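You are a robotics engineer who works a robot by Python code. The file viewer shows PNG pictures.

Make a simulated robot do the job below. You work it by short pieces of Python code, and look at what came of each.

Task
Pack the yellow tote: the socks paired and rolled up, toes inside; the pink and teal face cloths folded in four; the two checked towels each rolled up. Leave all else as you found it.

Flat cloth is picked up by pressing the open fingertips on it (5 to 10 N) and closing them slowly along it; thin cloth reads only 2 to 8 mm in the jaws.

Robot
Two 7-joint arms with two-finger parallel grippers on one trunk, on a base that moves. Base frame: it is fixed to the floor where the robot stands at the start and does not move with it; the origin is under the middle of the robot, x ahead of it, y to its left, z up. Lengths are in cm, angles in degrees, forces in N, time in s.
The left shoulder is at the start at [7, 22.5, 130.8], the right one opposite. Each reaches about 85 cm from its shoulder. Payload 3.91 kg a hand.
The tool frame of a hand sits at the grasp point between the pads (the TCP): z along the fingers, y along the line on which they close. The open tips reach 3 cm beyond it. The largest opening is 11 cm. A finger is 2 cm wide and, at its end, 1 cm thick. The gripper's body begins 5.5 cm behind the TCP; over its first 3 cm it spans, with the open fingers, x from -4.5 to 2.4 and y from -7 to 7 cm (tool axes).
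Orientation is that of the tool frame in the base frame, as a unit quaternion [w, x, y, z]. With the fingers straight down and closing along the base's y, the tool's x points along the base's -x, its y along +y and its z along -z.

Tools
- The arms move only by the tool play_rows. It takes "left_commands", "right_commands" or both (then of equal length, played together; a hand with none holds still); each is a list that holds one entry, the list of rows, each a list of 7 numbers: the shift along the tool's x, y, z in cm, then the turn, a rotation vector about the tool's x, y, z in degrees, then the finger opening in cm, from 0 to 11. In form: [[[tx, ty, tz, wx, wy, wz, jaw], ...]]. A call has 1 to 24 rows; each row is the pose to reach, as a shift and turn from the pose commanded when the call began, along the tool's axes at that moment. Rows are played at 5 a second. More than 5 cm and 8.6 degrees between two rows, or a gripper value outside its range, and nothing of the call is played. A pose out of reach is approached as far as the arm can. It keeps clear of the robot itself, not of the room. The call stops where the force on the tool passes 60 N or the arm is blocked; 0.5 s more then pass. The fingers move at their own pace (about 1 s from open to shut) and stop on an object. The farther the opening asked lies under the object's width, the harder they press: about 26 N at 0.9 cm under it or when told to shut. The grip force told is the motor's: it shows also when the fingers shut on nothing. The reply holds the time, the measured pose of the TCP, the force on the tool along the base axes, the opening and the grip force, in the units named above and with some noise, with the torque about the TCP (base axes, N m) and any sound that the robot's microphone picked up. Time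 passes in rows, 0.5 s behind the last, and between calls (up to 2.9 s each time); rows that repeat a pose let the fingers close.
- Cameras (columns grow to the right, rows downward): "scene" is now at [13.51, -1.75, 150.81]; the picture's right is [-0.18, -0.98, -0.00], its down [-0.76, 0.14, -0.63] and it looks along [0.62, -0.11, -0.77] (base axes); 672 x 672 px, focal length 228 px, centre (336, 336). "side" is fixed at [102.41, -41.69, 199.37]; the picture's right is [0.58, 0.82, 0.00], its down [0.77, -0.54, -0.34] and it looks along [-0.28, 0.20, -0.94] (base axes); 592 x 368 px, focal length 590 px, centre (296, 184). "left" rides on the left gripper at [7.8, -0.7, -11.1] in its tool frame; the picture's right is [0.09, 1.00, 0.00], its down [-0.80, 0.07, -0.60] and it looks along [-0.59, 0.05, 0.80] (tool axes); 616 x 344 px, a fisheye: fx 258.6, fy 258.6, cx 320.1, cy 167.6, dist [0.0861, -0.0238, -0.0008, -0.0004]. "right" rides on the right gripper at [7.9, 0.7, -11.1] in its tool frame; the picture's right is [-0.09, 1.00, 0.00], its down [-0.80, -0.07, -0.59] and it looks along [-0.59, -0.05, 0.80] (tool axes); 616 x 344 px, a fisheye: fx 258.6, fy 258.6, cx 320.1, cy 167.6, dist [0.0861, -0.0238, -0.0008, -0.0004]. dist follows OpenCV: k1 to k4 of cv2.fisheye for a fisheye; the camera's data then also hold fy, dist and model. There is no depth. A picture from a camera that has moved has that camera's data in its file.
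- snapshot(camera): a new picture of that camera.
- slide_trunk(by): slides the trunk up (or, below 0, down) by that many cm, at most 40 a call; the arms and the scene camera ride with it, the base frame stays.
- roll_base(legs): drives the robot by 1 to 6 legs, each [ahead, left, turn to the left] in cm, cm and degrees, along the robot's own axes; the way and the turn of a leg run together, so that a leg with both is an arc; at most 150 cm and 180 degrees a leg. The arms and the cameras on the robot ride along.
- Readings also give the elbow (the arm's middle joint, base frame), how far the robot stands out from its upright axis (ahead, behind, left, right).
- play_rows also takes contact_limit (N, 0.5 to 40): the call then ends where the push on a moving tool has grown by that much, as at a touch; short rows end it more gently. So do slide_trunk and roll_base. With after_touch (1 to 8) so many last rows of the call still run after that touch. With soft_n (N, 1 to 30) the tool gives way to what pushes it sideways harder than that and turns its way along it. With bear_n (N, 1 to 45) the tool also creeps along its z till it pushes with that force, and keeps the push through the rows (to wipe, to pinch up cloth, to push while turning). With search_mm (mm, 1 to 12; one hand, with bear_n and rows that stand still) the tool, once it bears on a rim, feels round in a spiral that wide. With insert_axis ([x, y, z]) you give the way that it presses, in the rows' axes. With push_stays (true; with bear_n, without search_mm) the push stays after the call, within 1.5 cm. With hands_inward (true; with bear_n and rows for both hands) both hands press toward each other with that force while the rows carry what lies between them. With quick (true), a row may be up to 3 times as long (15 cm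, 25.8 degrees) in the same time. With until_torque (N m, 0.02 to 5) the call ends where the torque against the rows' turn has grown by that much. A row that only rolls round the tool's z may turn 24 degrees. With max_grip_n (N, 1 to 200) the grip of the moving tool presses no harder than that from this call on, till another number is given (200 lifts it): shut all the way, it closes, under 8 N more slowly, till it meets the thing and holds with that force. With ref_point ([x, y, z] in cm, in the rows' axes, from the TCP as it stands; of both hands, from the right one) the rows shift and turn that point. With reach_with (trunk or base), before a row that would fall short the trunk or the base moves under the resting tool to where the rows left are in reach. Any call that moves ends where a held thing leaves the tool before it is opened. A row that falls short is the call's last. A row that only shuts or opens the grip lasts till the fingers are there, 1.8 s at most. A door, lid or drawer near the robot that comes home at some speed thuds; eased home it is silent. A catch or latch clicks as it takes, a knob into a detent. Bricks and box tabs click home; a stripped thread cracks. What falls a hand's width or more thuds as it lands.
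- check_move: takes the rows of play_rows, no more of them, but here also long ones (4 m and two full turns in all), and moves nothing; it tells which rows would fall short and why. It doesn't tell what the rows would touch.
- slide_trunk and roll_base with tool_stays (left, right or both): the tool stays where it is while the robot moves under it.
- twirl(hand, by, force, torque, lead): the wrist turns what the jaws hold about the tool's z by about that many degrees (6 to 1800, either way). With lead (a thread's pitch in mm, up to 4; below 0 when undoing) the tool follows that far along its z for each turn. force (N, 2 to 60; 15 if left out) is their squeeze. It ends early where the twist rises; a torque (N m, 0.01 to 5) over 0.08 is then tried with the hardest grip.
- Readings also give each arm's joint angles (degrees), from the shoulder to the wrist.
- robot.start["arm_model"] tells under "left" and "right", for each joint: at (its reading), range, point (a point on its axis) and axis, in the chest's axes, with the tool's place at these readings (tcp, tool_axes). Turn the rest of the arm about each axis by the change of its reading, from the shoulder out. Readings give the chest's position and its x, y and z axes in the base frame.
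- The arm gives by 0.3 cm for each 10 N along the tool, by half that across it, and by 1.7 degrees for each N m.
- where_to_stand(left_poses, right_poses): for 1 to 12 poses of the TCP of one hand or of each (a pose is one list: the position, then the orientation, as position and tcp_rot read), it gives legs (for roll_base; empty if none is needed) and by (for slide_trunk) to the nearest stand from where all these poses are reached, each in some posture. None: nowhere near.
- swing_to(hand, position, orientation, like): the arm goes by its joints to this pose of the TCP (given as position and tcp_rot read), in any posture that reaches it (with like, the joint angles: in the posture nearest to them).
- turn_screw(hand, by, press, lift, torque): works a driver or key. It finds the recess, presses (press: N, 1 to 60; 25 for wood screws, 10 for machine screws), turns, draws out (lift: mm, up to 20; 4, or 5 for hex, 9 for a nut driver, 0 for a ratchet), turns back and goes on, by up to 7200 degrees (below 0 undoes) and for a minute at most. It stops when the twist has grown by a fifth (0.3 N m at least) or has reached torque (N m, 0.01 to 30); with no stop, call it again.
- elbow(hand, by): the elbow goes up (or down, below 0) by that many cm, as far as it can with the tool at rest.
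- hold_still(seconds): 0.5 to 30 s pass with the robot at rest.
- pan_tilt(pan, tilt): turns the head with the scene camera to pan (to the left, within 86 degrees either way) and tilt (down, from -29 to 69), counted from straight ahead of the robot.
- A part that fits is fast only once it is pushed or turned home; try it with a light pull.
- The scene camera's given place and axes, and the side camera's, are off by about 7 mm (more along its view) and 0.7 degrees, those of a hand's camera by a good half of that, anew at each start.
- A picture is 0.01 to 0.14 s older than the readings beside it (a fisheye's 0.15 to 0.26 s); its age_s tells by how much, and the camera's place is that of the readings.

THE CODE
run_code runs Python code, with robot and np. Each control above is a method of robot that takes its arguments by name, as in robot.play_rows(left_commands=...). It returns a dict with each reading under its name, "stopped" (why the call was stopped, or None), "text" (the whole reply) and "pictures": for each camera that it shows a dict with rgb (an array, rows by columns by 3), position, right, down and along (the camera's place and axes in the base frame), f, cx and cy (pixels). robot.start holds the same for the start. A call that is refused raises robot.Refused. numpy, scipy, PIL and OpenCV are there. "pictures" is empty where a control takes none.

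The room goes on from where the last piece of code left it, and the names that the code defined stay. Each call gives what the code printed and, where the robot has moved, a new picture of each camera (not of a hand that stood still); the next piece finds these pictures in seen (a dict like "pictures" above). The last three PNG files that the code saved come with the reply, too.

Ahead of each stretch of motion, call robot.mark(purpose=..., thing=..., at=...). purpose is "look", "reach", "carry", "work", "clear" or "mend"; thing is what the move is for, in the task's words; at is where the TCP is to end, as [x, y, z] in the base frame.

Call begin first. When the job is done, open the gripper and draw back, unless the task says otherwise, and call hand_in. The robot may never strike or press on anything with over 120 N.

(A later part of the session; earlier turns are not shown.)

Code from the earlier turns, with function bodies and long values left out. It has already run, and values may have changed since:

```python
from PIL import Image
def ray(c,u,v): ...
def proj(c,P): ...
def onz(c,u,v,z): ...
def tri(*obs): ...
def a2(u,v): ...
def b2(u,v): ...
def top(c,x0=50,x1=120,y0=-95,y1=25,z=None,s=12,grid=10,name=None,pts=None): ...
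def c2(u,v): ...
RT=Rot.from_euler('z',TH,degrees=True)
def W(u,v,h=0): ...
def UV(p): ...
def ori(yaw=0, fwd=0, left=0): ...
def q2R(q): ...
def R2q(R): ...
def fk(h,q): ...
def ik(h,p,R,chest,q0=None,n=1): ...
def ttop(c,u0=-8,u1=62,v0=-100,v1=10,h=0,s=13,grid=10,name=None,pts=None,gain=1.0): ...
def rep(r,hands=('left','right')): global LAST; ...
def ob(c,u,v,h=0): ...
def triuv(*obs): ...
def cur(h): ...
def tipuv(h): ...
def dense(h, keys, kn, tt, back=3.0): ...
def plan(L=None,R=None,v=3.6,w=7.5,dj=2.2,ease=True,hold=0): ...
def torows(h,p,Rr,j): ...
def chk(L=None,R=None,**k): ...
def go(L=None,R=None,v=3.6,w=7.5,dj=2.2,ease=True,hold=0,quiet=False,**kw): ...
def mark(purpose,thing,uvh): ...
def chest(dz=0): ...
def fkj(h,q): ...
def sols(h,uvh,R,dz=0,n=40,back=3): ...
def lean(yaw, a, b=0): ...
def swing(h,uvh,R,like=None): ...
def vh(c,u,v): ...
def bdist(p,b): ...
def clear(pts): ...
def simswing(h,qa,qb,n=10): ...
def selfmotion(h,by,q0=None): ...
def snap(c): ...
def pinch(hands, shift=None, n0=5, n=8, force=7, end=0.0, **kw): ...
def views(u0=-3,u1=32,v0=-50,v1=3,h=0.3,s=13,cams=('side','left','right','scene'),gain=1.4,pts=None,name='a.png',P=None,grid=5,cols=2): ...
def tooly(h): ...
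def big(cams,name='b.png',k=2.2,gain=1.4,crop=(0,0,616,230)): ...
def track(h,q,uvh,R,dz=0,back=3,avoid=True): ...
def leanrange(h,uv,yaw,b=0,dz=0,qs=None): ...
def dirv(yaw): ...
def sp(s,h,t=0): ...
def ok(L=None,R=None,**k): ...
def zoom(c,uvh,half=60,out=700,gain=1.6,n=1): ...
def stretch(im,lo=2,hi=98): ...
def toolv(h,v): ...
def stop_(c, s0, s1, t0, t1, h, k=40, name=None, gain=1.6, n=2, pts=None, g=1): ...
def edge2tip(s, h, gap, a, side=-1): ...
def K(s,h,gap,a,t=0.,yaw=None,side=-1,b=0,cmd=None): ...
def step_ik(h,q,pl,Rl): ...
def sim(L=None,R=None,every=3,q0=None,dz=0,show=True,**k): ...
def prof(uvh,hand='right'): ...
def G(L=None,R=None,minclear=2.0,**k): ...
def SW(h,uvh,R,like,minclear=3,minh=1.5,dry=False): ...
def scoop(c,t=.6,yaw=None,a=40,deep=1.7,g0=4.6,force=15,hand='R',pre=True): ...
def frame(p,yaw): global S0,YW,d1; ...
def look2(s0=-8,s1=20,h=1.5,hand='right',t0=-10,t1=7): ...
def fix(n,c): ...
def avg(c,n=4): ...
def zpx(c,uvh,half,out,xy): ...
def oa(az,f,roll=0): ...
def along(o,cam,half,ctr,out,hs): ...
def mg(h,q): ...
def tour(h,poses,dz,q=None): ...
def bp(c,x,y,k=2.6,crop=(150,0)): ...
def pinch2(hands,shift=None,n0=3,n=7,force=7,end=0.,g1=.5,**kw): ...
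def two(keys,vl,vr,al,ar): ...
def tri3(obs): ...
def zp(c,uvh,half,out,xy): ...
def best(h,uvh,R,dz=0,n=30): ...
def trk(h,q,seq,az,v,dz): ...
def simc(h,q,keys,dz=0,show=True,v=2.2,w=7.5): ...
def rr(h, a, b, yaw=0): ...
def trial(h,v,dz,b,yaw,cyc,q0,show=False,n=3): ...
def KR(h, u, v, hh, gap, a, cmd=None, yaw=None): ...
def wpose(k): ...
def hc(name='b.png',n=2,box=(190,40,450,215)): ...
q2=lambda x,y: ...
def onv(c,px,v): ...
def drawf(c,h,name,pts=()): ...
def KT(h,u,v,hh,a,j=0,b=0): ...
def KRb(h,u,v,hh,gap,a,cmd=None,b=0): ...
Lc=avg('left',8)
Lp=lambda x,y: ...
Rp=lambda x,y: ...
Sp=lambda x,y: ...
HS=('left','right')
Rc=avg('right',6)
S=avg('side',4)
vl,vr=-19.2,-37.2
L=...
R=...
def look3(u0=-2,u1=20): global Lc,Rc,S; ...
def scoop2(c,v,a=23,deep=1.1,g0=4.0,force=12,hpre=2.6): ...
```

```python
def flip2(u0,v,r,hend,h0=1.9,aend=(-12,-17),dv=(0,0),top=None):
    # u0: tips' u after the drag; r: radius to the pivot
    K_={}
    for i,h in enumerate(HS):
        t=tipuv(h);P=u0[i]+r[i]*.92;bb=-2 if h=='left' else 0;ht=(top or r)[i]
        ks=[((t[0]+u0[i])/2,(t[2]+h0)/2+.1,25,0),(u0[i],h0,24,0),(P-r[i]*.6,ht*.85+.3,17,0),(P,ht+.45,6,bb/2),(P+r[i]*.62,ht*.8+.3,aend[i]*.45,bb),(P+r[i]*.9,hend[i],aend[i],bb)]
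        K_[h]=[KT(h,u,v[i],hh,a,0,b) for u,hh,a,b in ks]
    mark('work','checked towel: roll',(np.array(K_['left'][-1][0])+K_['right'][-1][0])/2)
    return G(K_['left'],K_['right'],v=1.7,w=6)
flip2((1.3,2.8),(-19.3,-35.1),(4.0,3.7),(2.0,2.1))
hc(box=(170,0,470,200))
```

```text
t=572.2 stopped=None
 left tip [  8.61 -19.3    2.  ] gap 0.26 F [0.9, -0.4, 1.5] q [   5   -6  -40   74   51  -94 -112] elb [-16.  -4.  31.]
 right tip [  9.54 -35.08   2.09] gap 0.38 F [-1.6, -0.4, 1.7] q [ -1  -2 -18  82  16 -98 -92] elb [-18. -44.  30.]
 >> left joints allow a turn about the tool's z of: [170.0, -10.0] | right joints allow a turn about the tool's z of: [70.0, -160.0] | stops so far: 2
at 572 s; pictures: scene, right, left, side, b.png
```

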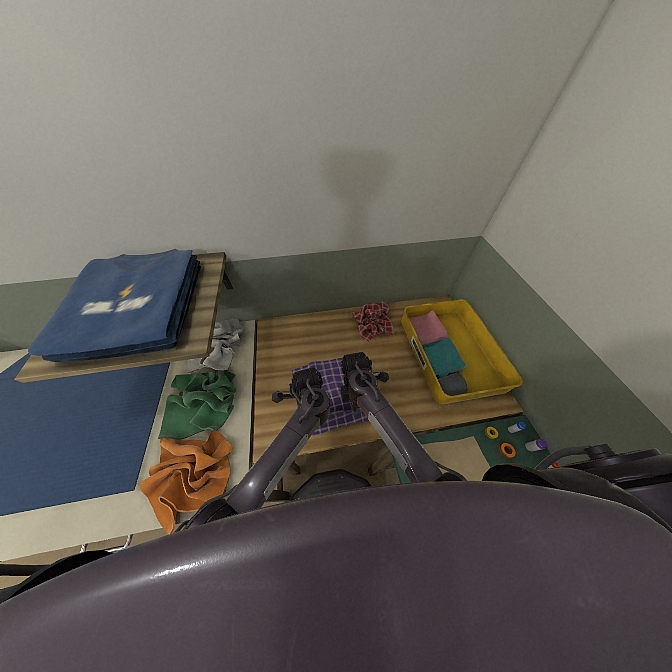

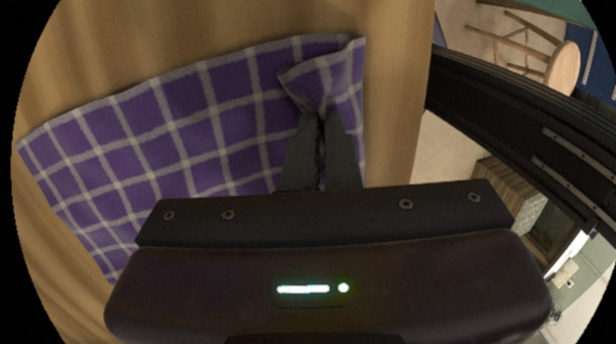

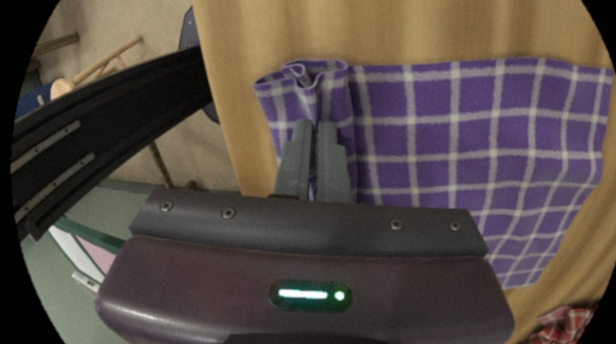

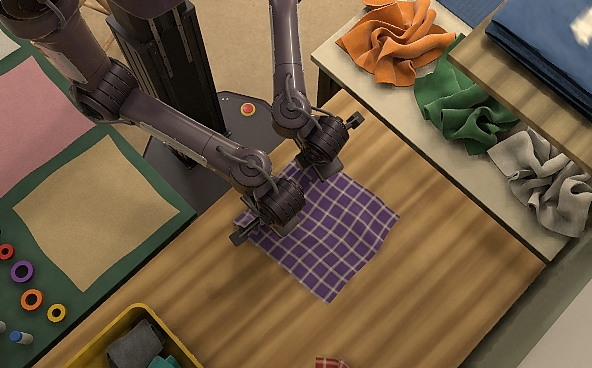

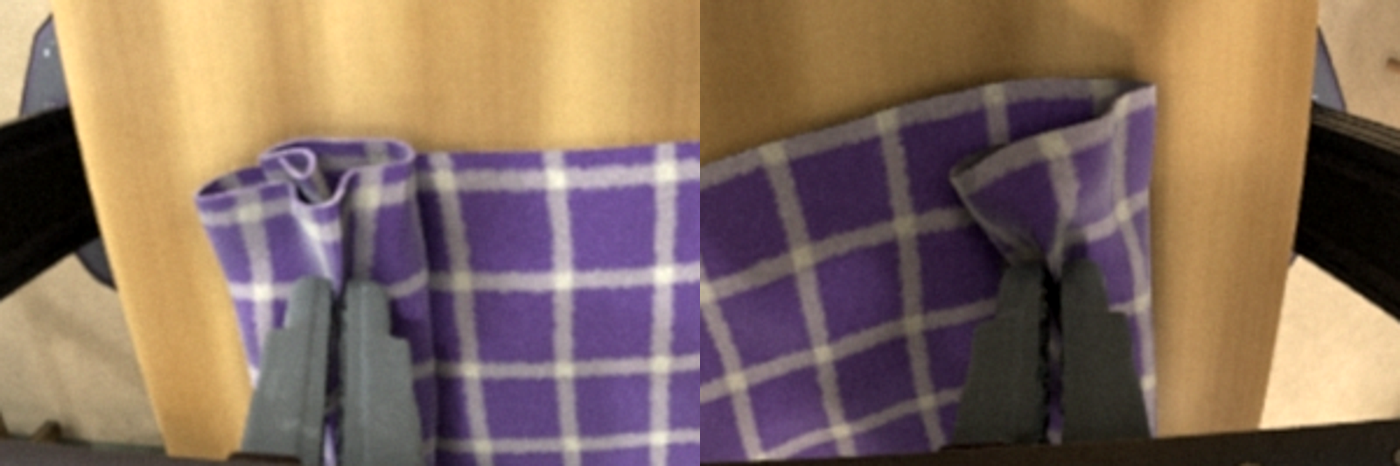

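```python
mark('mend','purple checked towel: take the turn back',(0,-27,1))
L=[KT('left',u,-19.3,hh,a,0,bb) for u,hh,a,bb in ((7,3,-2,-2),(4,3,12,-1),(1.5,2,24,0),(-.1,1.0,30,0))]
R=[KT('right',u,-35.1,hh,a,0,0) for u,hh,a in ((8,3,-4),(5,3,12),(2.2,2,24),(.3,1.0,30))]
G(L,R,v=1.7,w=6,quiet=True)
L=[KR('left',-1.7,-19.3,.2,3.4,34),KR('left',-2.3,-19.5,-1.6,7,42)]
R=[KR('right',-1.3,-35.1,.2,3.4,34),KR('right',-2.1,-34.7,-1.6,7,42)]
G(L,R,v=1.2,dj=1.2)
hc(box=(170,0,470,200))
S=avg('side',4);Image.fromarray(stretch(ttop(S,-6,32,-44,-10,0.8,26,5))).save('a.png')
```

```text
t=577.8 stopped=None
 left tip [  0.23 -19.98   0.82] gap 7.02 F [0.1, -2.1, 0.1] q [-37   7 -41  95  33 -14 -92] elb [-37.   2.  36.]
 right tip [  0.58 -34.65   0.56] gap 7.02 F [0.1, 1.3, -0.9] q [-40  16 -34 101  32 -16 -81] elb [-37. -52.  37.]
 >> left joints allow a turn about the tool's z of: [160.0, -60.0] | right joints allow a turn about the tool's z of: [110.0, -150.0] | stops so far: 2
at 578 s; pictures: scene, right, left, side, b.png, a.png
```

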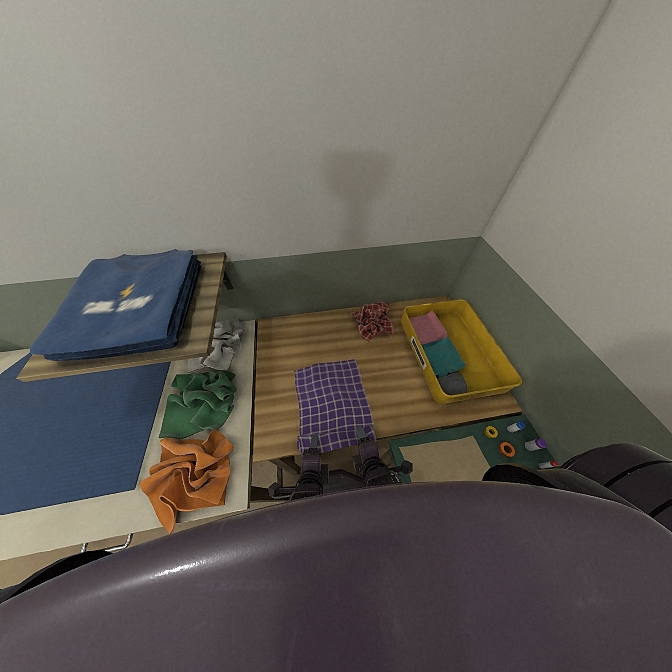

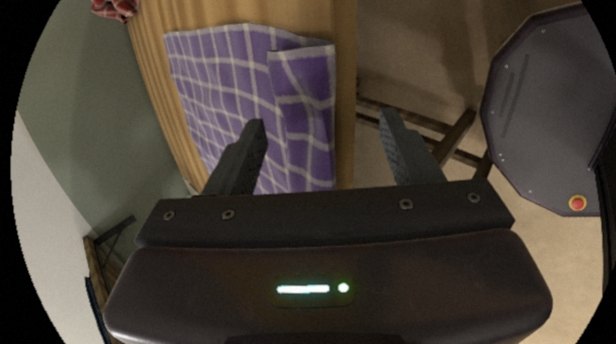

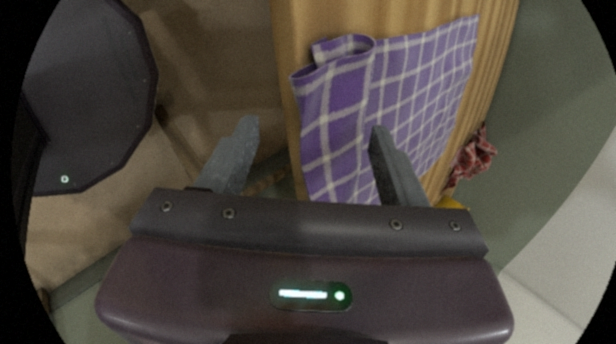

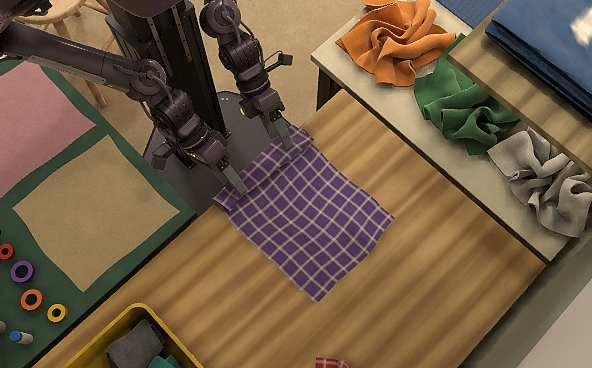

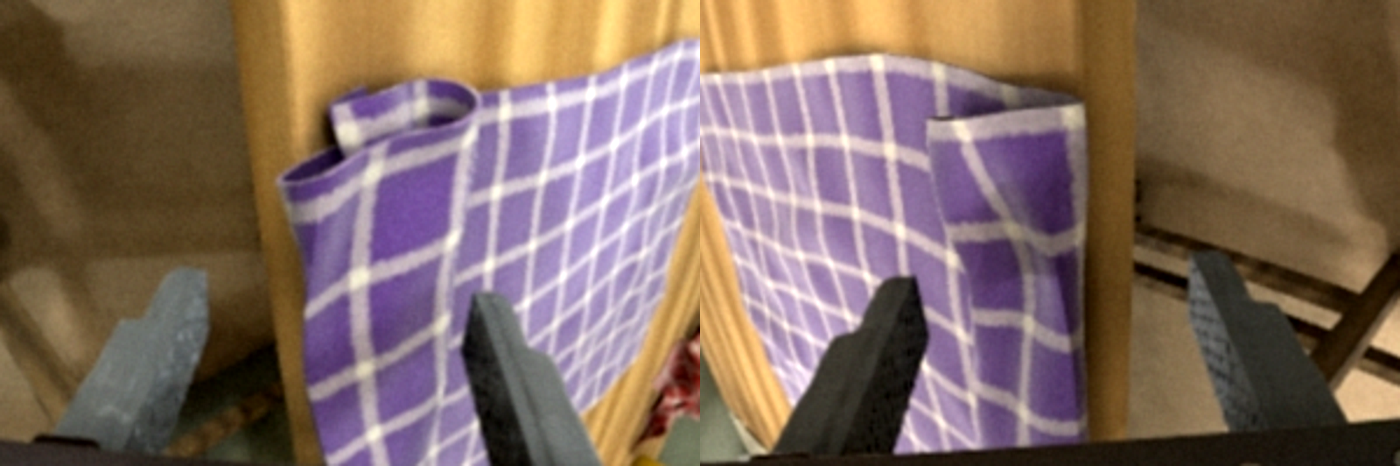

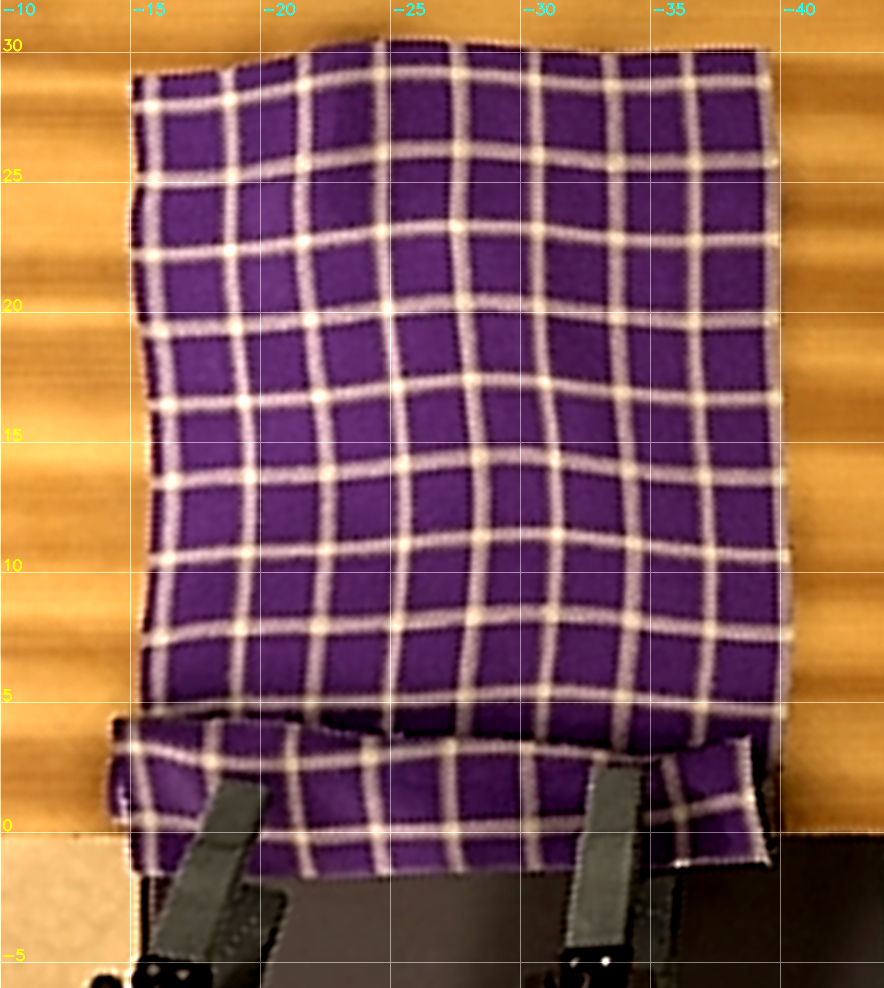

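```python
vl,vr=-19.5,-34.8
ks=[(-.45,-.5,6.6,45,None),(.4,.65,4.6,45,None),(.85,1.4,2.6,45,None),(1.15,1.9,1.1,45,None),(1.15,1.9,1.0,45,0)]
mark('work','purple checked towel: take the rear bend',(1.5,-27,2.2))
G([KR('left',u,vl,hh,g,a,c) for u,hh,g,a,c in ks],[KR('right',u,vr,hh,g,a,c) for u,hh,g,a,c in ks],v=.9,dj=.9,hold=2,ease=False,max_grip_n=14)
hc(box=(170,0,470,200))
```

```text
t=582.0 stopped=None
 left tip [  1.54 -19.52   2.17] gap 0.23 F [1.5, -2.7, 0.2] q [-37   8 -41  97  33 -13 -92] elb [-37.   3.  36.]
 right tip [  1.49 -34.74   2.28] gap 0.35 F [0.8, 0.6, -0.5] q [-41  17 -35 103  33 -14 -82] elb [-38. -53.  37.]
 >> left joints allow a turn about the tool's z of: [150.0, -70.0] | right joints allow a turn about the tool's z of: [110.0, -110.0] | stops so far: 2
at 582 s; pictures: scene, right, left, side, b.png
```

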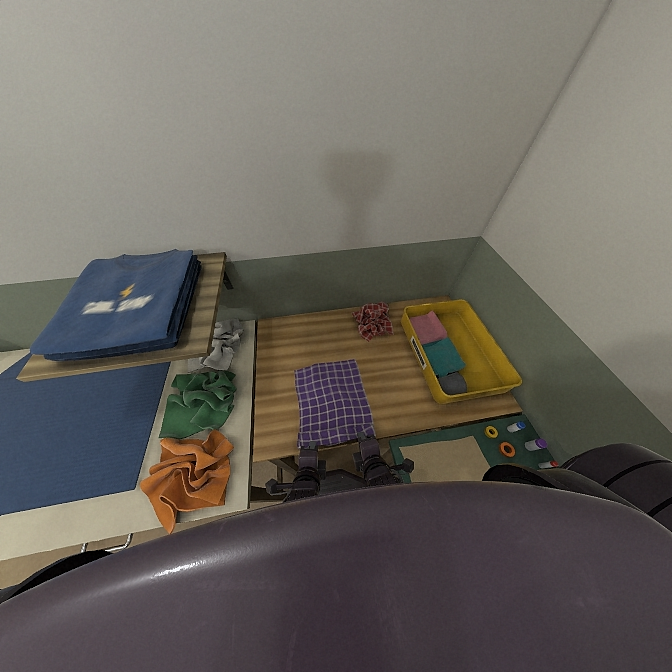

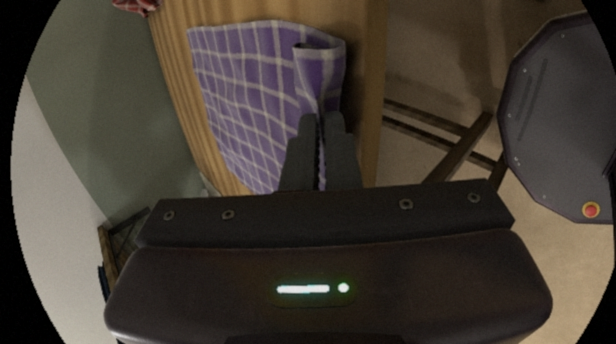

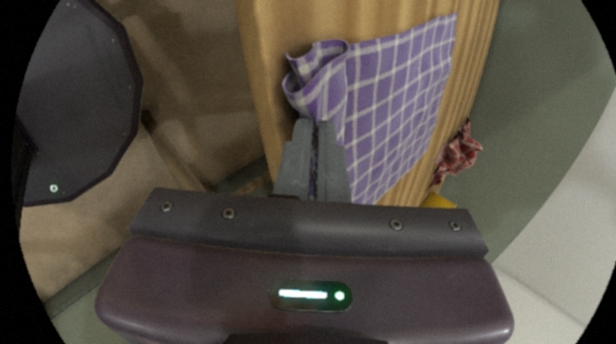

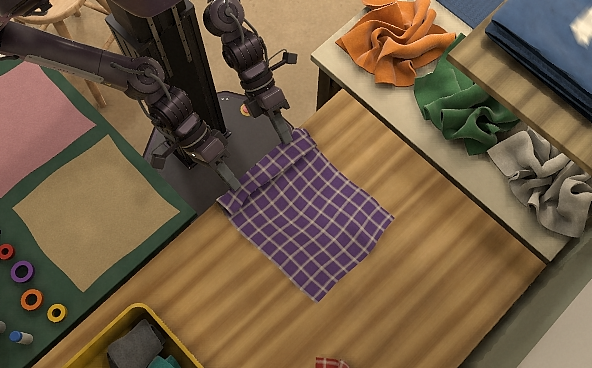

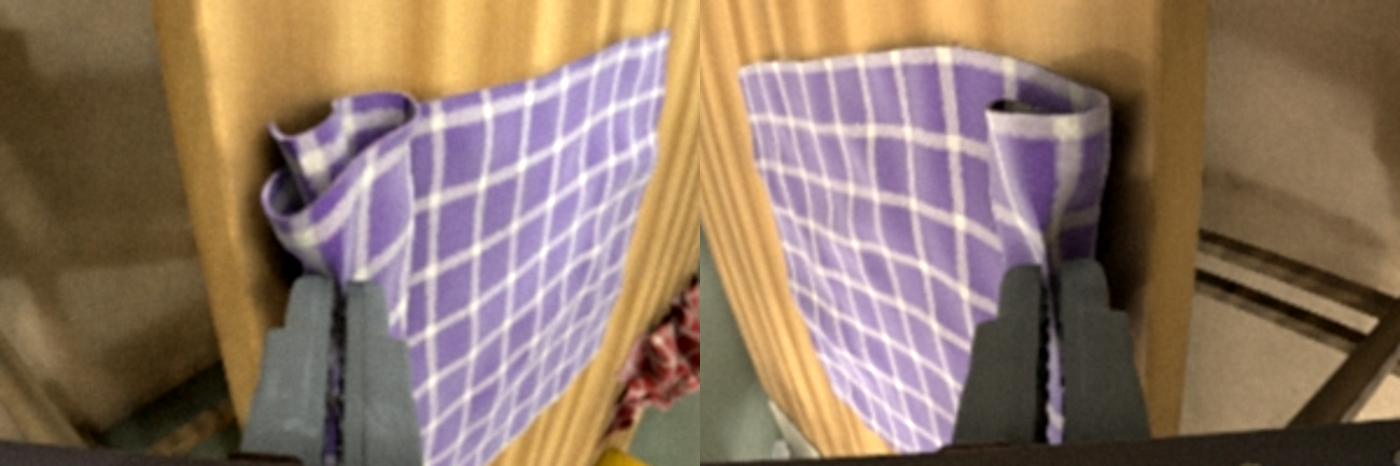

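```python
L=[KT('left',u,vl,hh,a,0,bb) for u,hh,a,bb in ((1.8,2.8,22,0),(2.7,3.1,-2,-2),(4.3,3.2,-16,-3.5))]
R=[KT('right',u,vr,hh,a,0,0) for u,hh,a in ((1.7,2.8,20),(2.5,3.0,-5),(3.9,3.1,-21))]
print(ok(L,R,v=1.5,w=7));print(sim(L,R,v=1.5,w=7,show=False))
mark('work','purple checked towel: roll',(6.5,-27,2.2))
G(L,R,v=1.5,w=7)
hc(box=(170,0,470,200))
```

```text
11 rows: every row is in reach
{'left': (array([   6.95591782,   -2.34446979,  -50.76706061,   74.38150856,
         64.73035229, -102.67574203, -116.19472021]), (9.6, 'table', 4), np.float64(0.0)), 'right': (array([  -7.14941629,    0.29836728,  -19.84669022,   89.00057956,
         18.56688123, -103.05426675,  -91.53177113]), (9.7, 'table', 4), np.float64(0.0))}
t=584.7 stopped=None
 left tip [  4.33 -19.52   3.22] gap 0.23 F [0.6, 0.3, 1.1] q [   7   -2  -52   75   67 -103 -117] elb [-15.  -2.  31.]
 right tip [  3.99 -34.78   3.08] gap 0.32 F [-3.2, -0.3, -1.5] q [  -8    1  -20   90   19 -103  -92] elb [-22. -45.  30.]
 >> left joints allow a turn about the tool's z of: [140.0, -60.0] | right joints allow a turn about the tool's z of: [60.0, -120.0] | stops so far: 2
at 585 s; pictures: scene, right, left, side, b.png
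```

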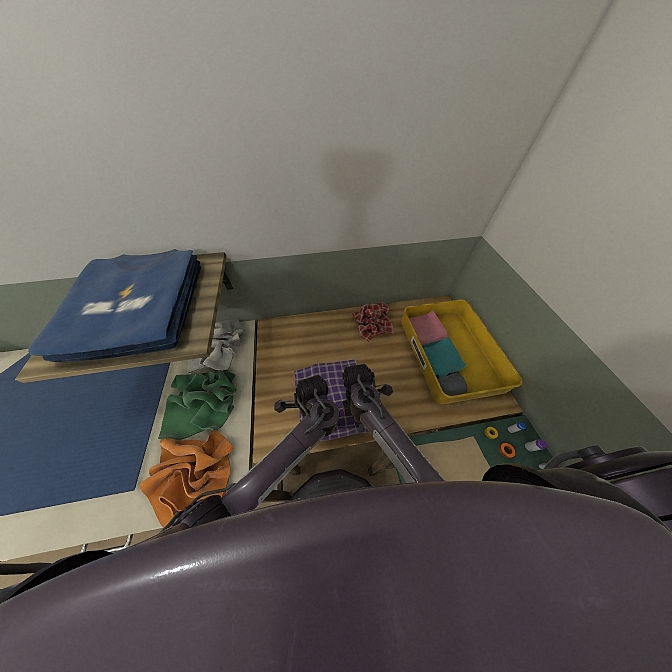

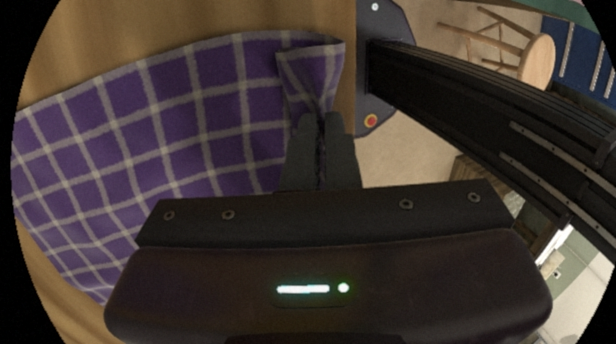

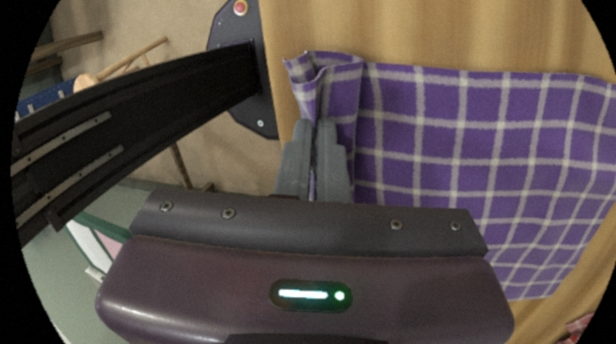

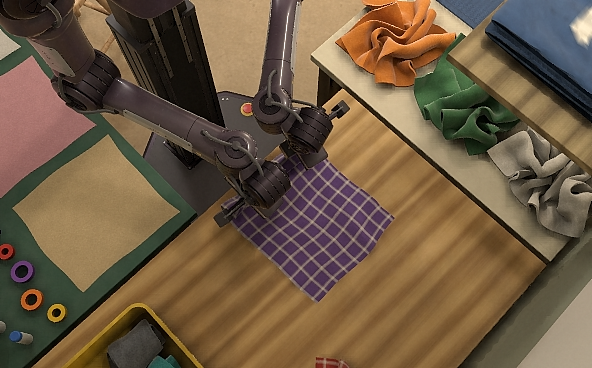

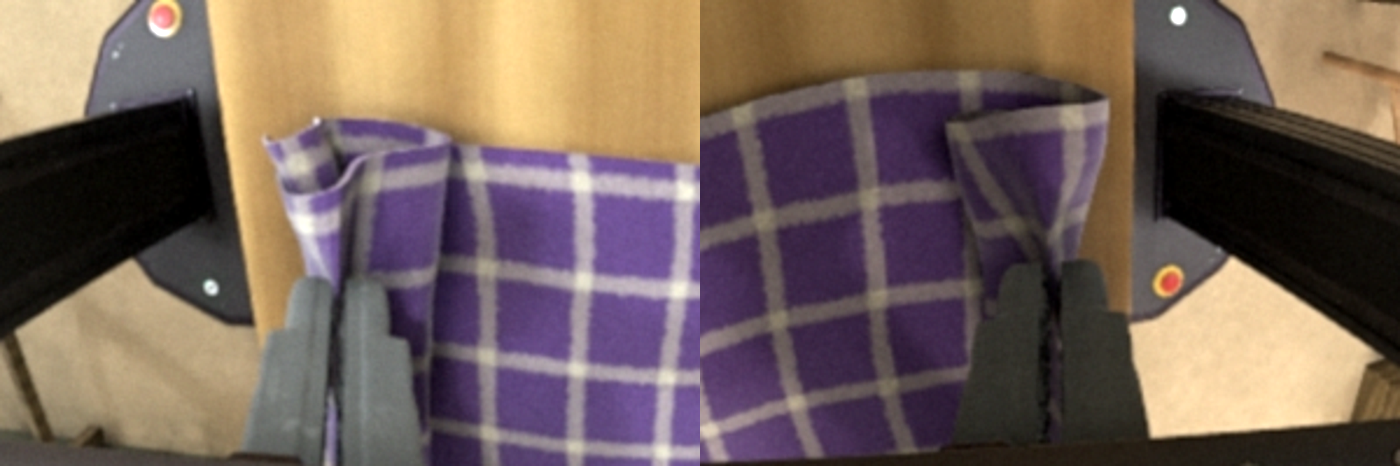

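```python
L=[KT('left',4.8,vl,5.6,-16,0,-3.5)];R=[KT('right',4.5,vr,5.3,-21)]
G(L,R,v=1.2,w=7)
hc(box=(170,0,470,200))
Image.fromarray(np.hstack([zoom('side',(5,-27,2),half=55,out=700,n=3),zoom('scene',(5,-27,2),half=45,out=700,n=3)])).save('a.png')
```

```text
t=586.4 stopped=None
 left tip [  4.8  -19.57   5.58] gap 0.23 F [0.5, 0.7, -0.6] q [  10    2  -56   80   66 -109 -113] elb [-14.  -1.  31.]
 right tip [  4.38 -34.83   5.29] gap 0.32 F [-1.5, 1.0, -1.3] q [  -7    2  -21   94   19 -107  -91] elb [-22. -45.  30.]
 >> left joints allow a turn about the tool's z of: [130.0, -40.0] | right joints allow a turn about the tool's z of: [50.0, -110.0] | stops so far: 2
at 586 s; pictures: scene, right, left, side, b.png, a.png
```

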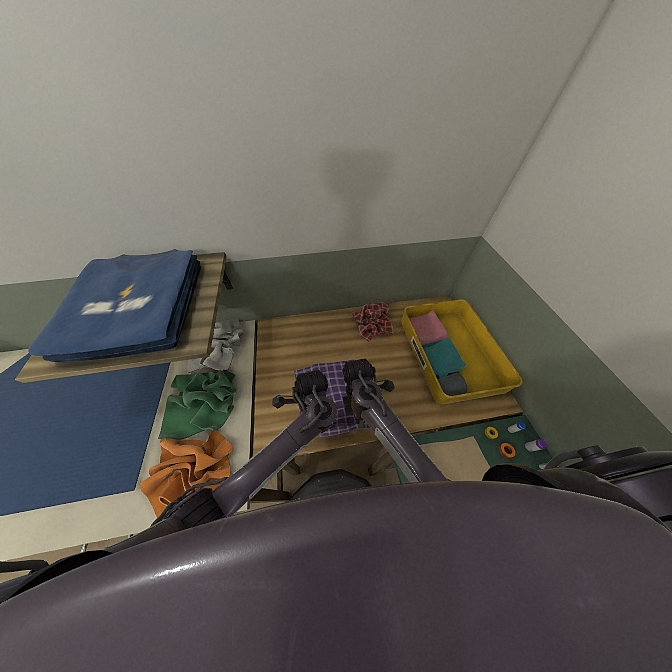

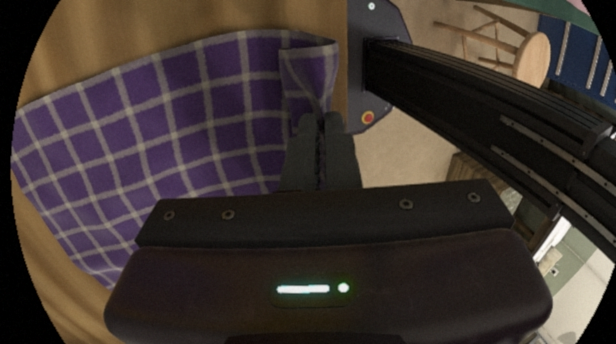

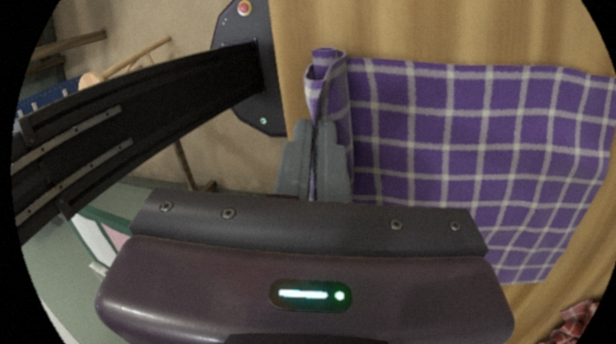

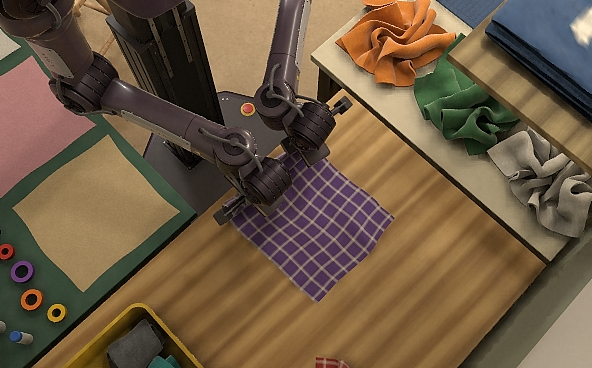

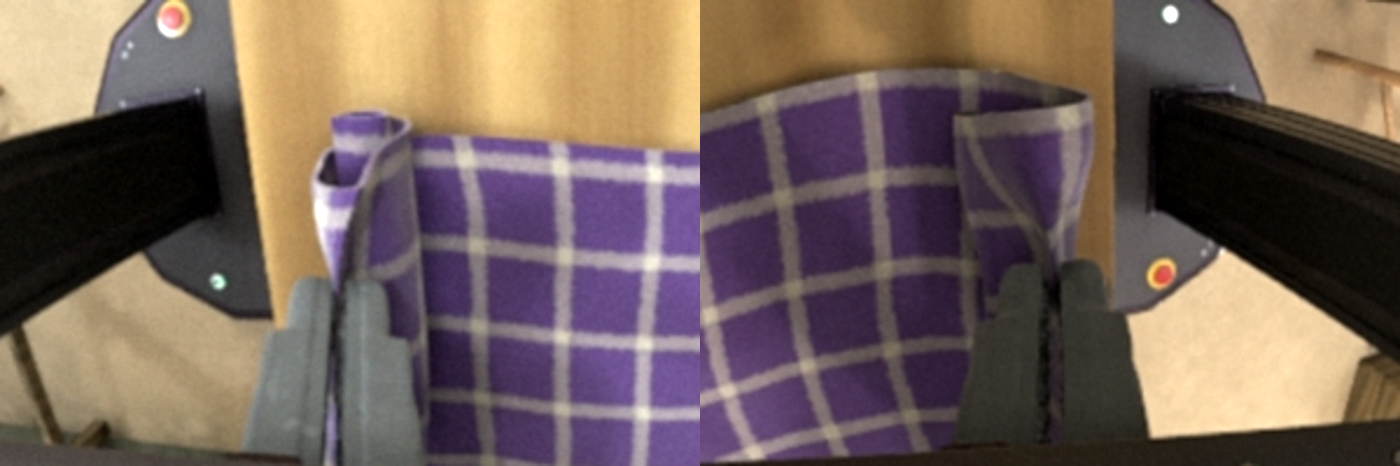

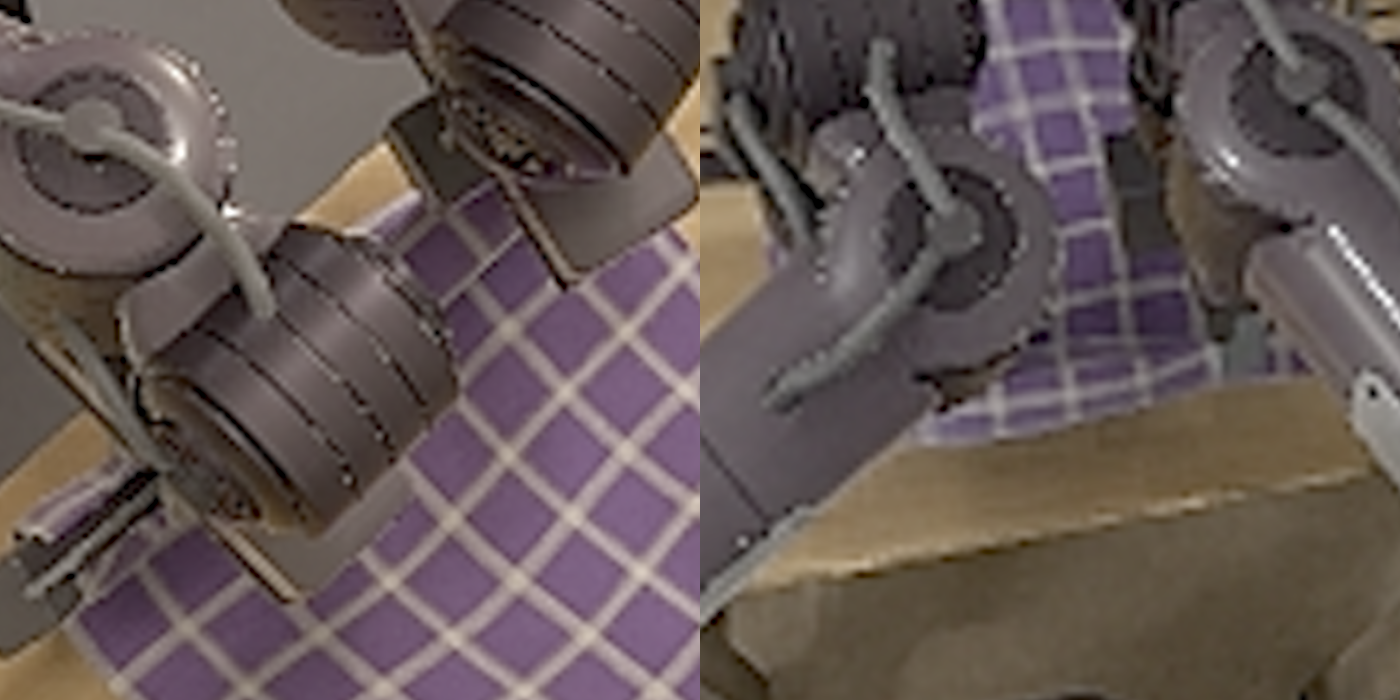

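```python
Lc=avg('left',6);Rc=avg('right',6)
q3=lambda x,y:(170+((x%700)+.5)*300/700-.5,(y+.5)*300/700-.5)
def onh(c,px,hh):
    o,d=ray(c,*px);o=UV(o);d=RT.inv().apply(d);return (o+d*(hh-o[2])/d[2]).round(2)
print('sheet edge L',onh(Lc,q3(430,137),.3),'R',onh(Rc,q3(965,70),.6))
for k,p in (('F1',(411,122)),('crest',(335,188)),('rear',(314,172)),('flap',(335,118))):
    print(k,[tuple(onv(Lc,q3(*p),v)[[0,2]]) for v in (-14,-14.7,-15.4)])
for k,p in (('F1',(956,118)),('S',(1090,98))):
    print(k,[tuple(onv(Rc,q3(*p),v)[[0,2]]) for v in (-38.7,-39.4,-40.1)])
a=np.array(Image.fromarray(Lc['rgb'][30:150,280:380]).resize((700,840),Image.BICUBIC))
b=np.array(Image.fromarray(Rc['rgb'][15:135,255:355]).resize((700,840),Image.BICUBIC))
Image.fromarray(np.hstack([stretch(a),stretch(b)])).save('b.png')
```

```text
sheet edge L [  6.27 -15.66   0.3 ] R [  4.91 -40.88   0.6 ]
F1 [(np.float64(8.03), np.float64(12.6)), (np.float64(6.63), np.float64(5.24)), (np.float64(5.23), np.float64(-2.12))]
crest [(np.float64(8.29), np.float64(16.42)), (np.float64(7.15), np.float64(12.95)), (np.float64(6.01), np.float64(9.49))]
rear [(np.float64(7.95), np.float64(15.83)), (np.float64(6.47), np.float64(11.78)), (np.float64(5.0), np.float64(7.72))]
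flap [(np.float64(6.75), np.float64(11.47)), (np.float64(4.05), np.float64(2.96)), (np.float64(1.35), np.float64(-5.56))]
F1 [(np.float64(4.25), np.float64(-4.26)), (np.float64(5.17), np.float64(-0.03)), (np.float64(6.08), np.float64(4.21))]
S [(np.float64(-1.92), np.float64(-5.78)), (np.float64(0.14), np.float64(-1.27)), (np.float64(2.19), np.float64(3.25))]
at 586 s; pictures: b.png
```

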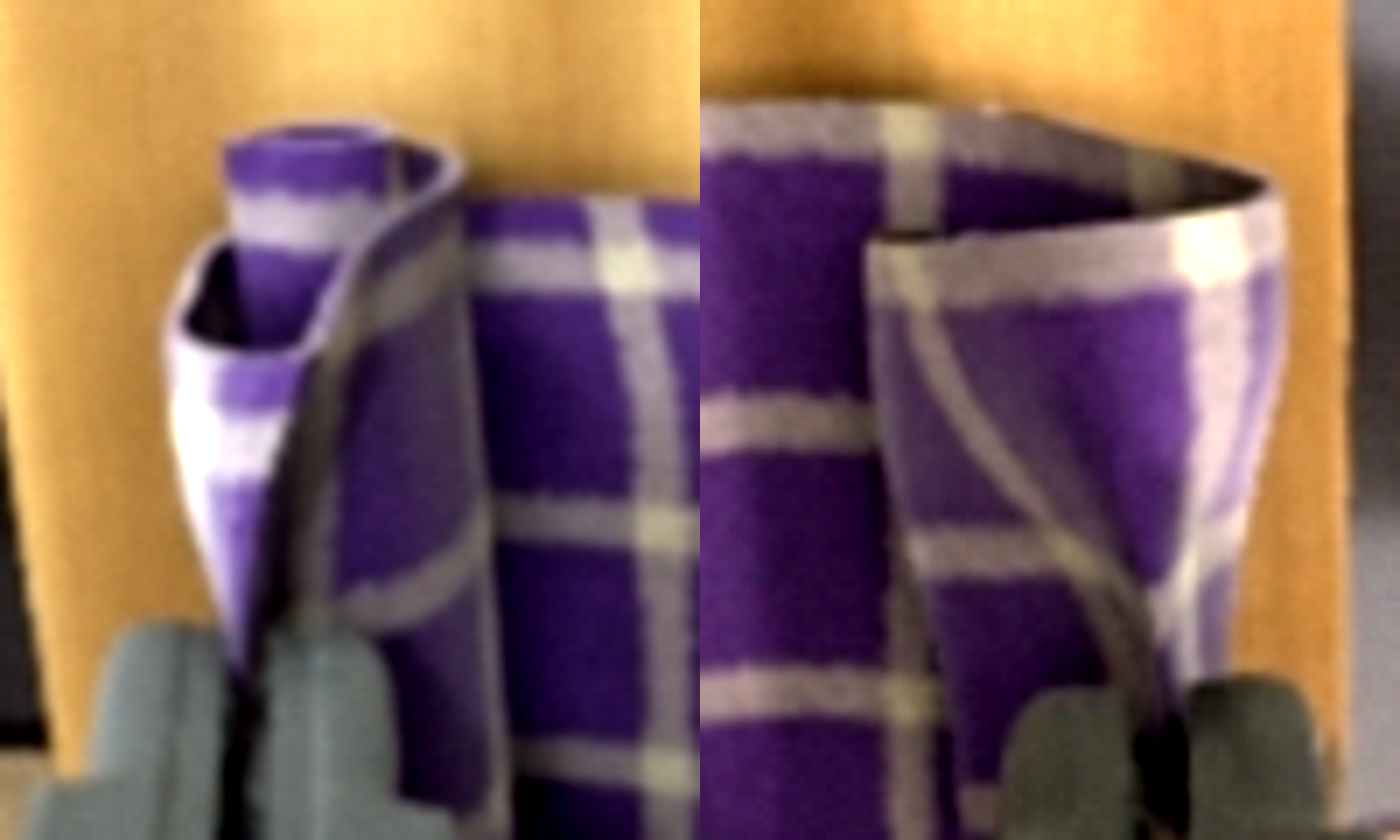

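```python
L=[KT('left',u,vl,hh,a,0,bb) for u,hh,a,bb in ((4.8,4.2,-17,-3.5),(6.5,4.0,-17,-3.5),(8.3,3.4,-16,-3.5))]
R=[KT('right',u,vr,hh,a,0,0) for u,hh,a in ((4.2,3.3,-22),(5.9,3.2,-23),(7.8,2.8,-23))]
print(ok(L,R,v=1.0,w=7));print(sim(L,R,v=1.0,w=7,show=False))
G(L,R,v=.9,w=7)
def endv(name='b.png',n=4):
    global Lc,Rc
    Lc=avg('left',n);Rc=avg('right',n)
    a=np.array(Image.fromarray(Lc['rgb'][15:165,255:385]).resize((700,808),Image.BICUBIC))
    b=np.array(Image.fromarray(Rc['rgb'][15:165,250:380]).resize((700,808),Image.BICUBIC))
    Image.fromarray(np.hstack([stretch(a),stretch(b)])).save(name)
endv()
```

```text
7 rows: every row is in reach
{'left': (array([   8.21411107,   -4.82734326,  -42.50509323,   72.31988698,
         46.0535518 , -100.30650769, -104.8923286 ]), (14.2, 'table', 4), np.float64(0.0)), 'right': (array([   0.95048051,   -1.78503987,  -18.45370839,   79.62838721,
         20.14423269, -104.12431711,  -94.55293805]), (13.0, 'table', 4), np.float64(0.1))}
t=588.5 stopped=None
 left tip [  8.27 -19.43   3.45] gap 0.23 F [-0.1, -0.3, 1.4] q [  10   -5  -46   70   62 -102 -118] elb [-13.  -4.  31.]
 right tip [  7.83 -34.81   2.83] gap 0.32 F [-1.6, 0.1, 0.4] q [   0   -2  -18   81   17 -104  -92] elb [-18. -43.  30.]
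 >> left joints allow a turn about the tool's z of: [130.0, -30.0] | right joints allow a turn about the tool's z of: [50.0, -120.0] | stops so far: 2
at 588 s; pictures: scene, right, left, side, b.png
```

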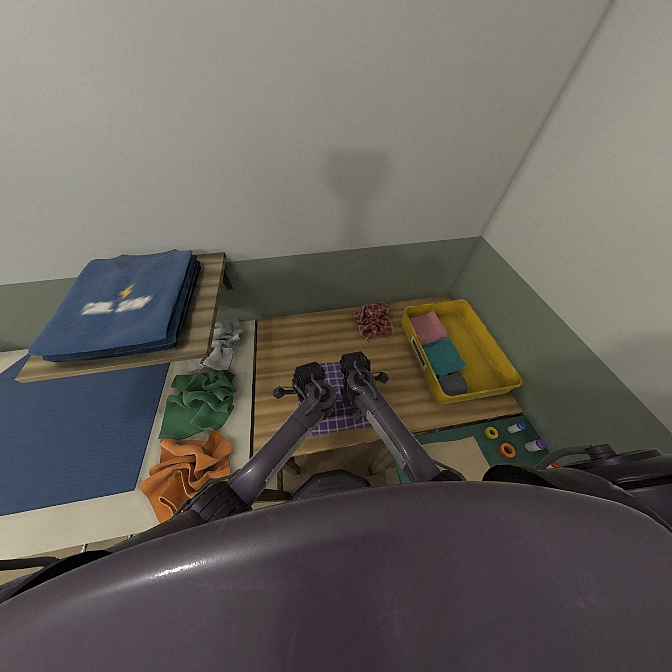

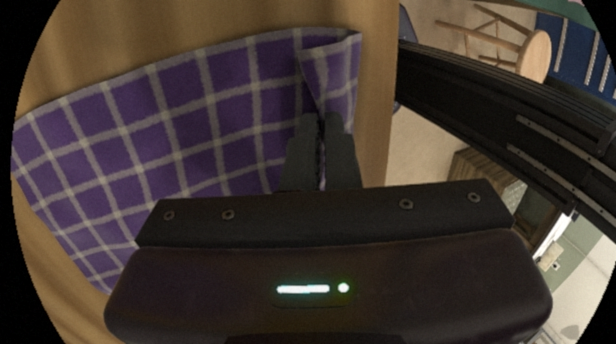

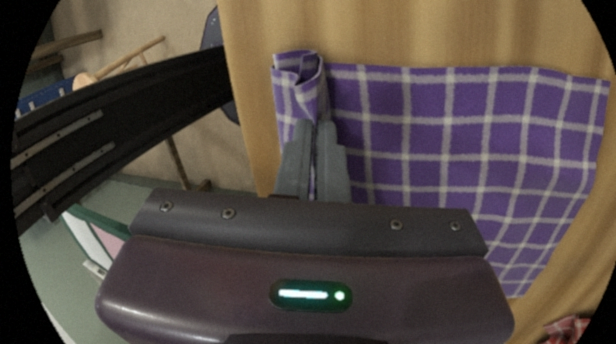

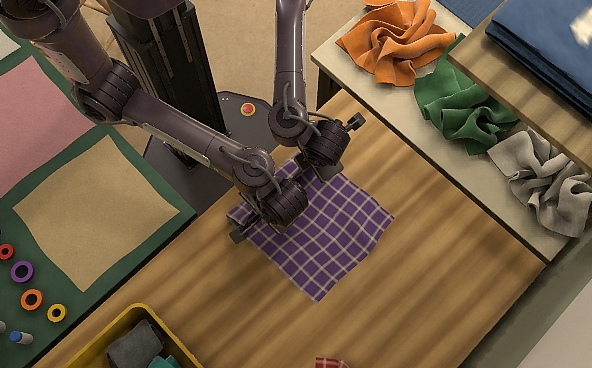

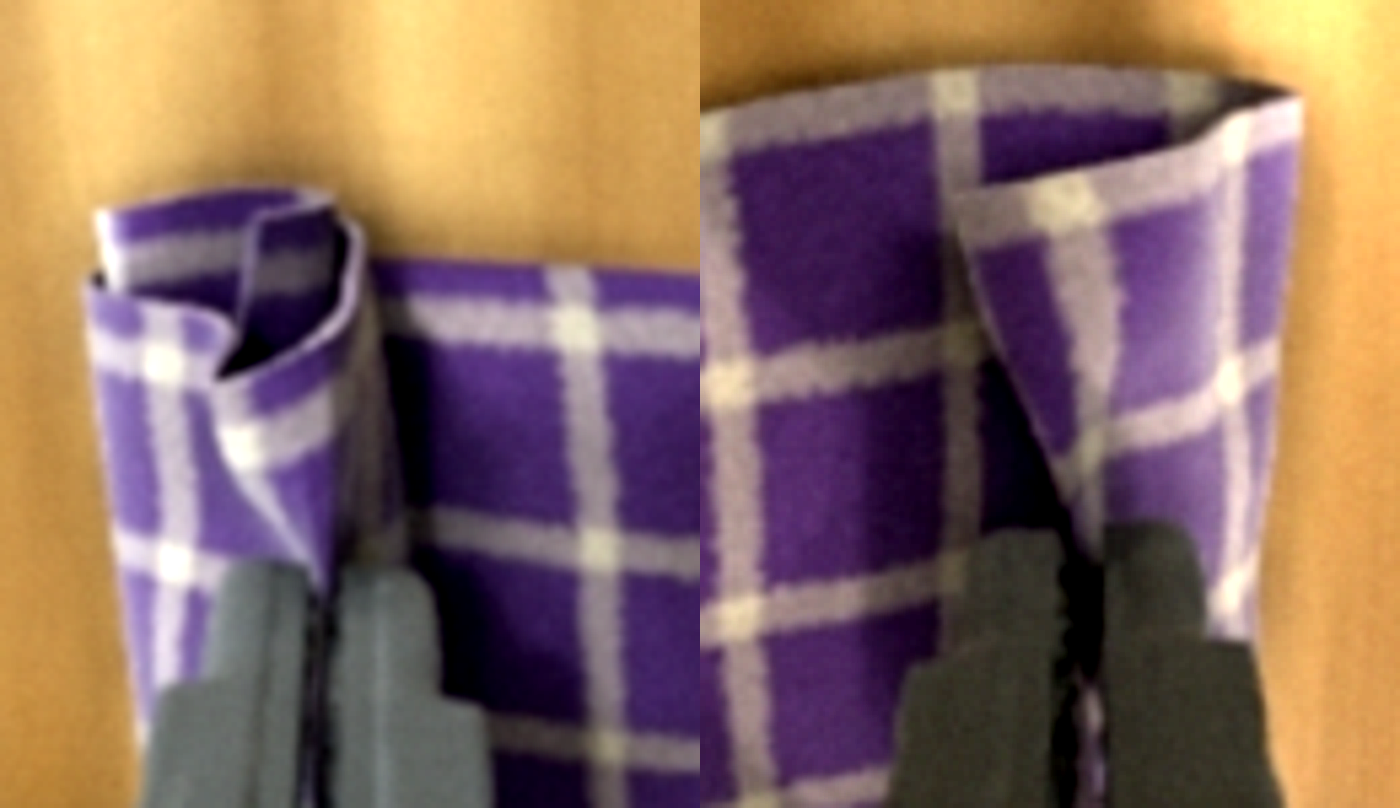

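```python
L=[KRb('left',9.4,vl,2.3,.3,-15,0,-3.5),KRb('left',9.5,vl,2.3,1.8,-11,None,-3),KRb('left',10.5,vl,2.0,2.6,-4,None,-2),KRb('left',9.6,vl,5.3,3.4,5,None,-1),KRb('left',2.2,-19.5,5,4,22)]
R=[KRb('right',8.7,vr,2.2,.3,-20,0),KRb('right',8.8,vr,2.2,1.8,-14),KRb('right',9.8,vr,2.0,2.6,-5),KRb('right',9.2,vr,5.3,3.4,5),KRb('right',2.2,-35,5,4,22)]
G(L[:3],R[:3],v=1.0,dj=.8,quiet=True,ease=False)
G(L[3:],R[3:],v=2.2)
look3(-2,20)
```

```text
t=593.2 stopped=None
 left tip [  4.02 -19.8    5.67] gap 3.97 F [1.5, -2.1, 1.6] q [ -24    6  -45  106   46  -55 -103] elb [-31.   2.  32.]
 right tip [  4.06 -34.87   5.74] gap 3.83 F [-0.6, 0.7, -0.8] q [-32  15 -31 115  31 -57 -89] elb [-34. -52.  35.]
 >> left joints allow a turn about the tool's z of: [270.0, -30.0] | right joints allow a turn about the tool's z of: [50.0, -250.0] | stops so far: 2
at 593 s; pictures: scene, right, left, side, b.png, a.png
```

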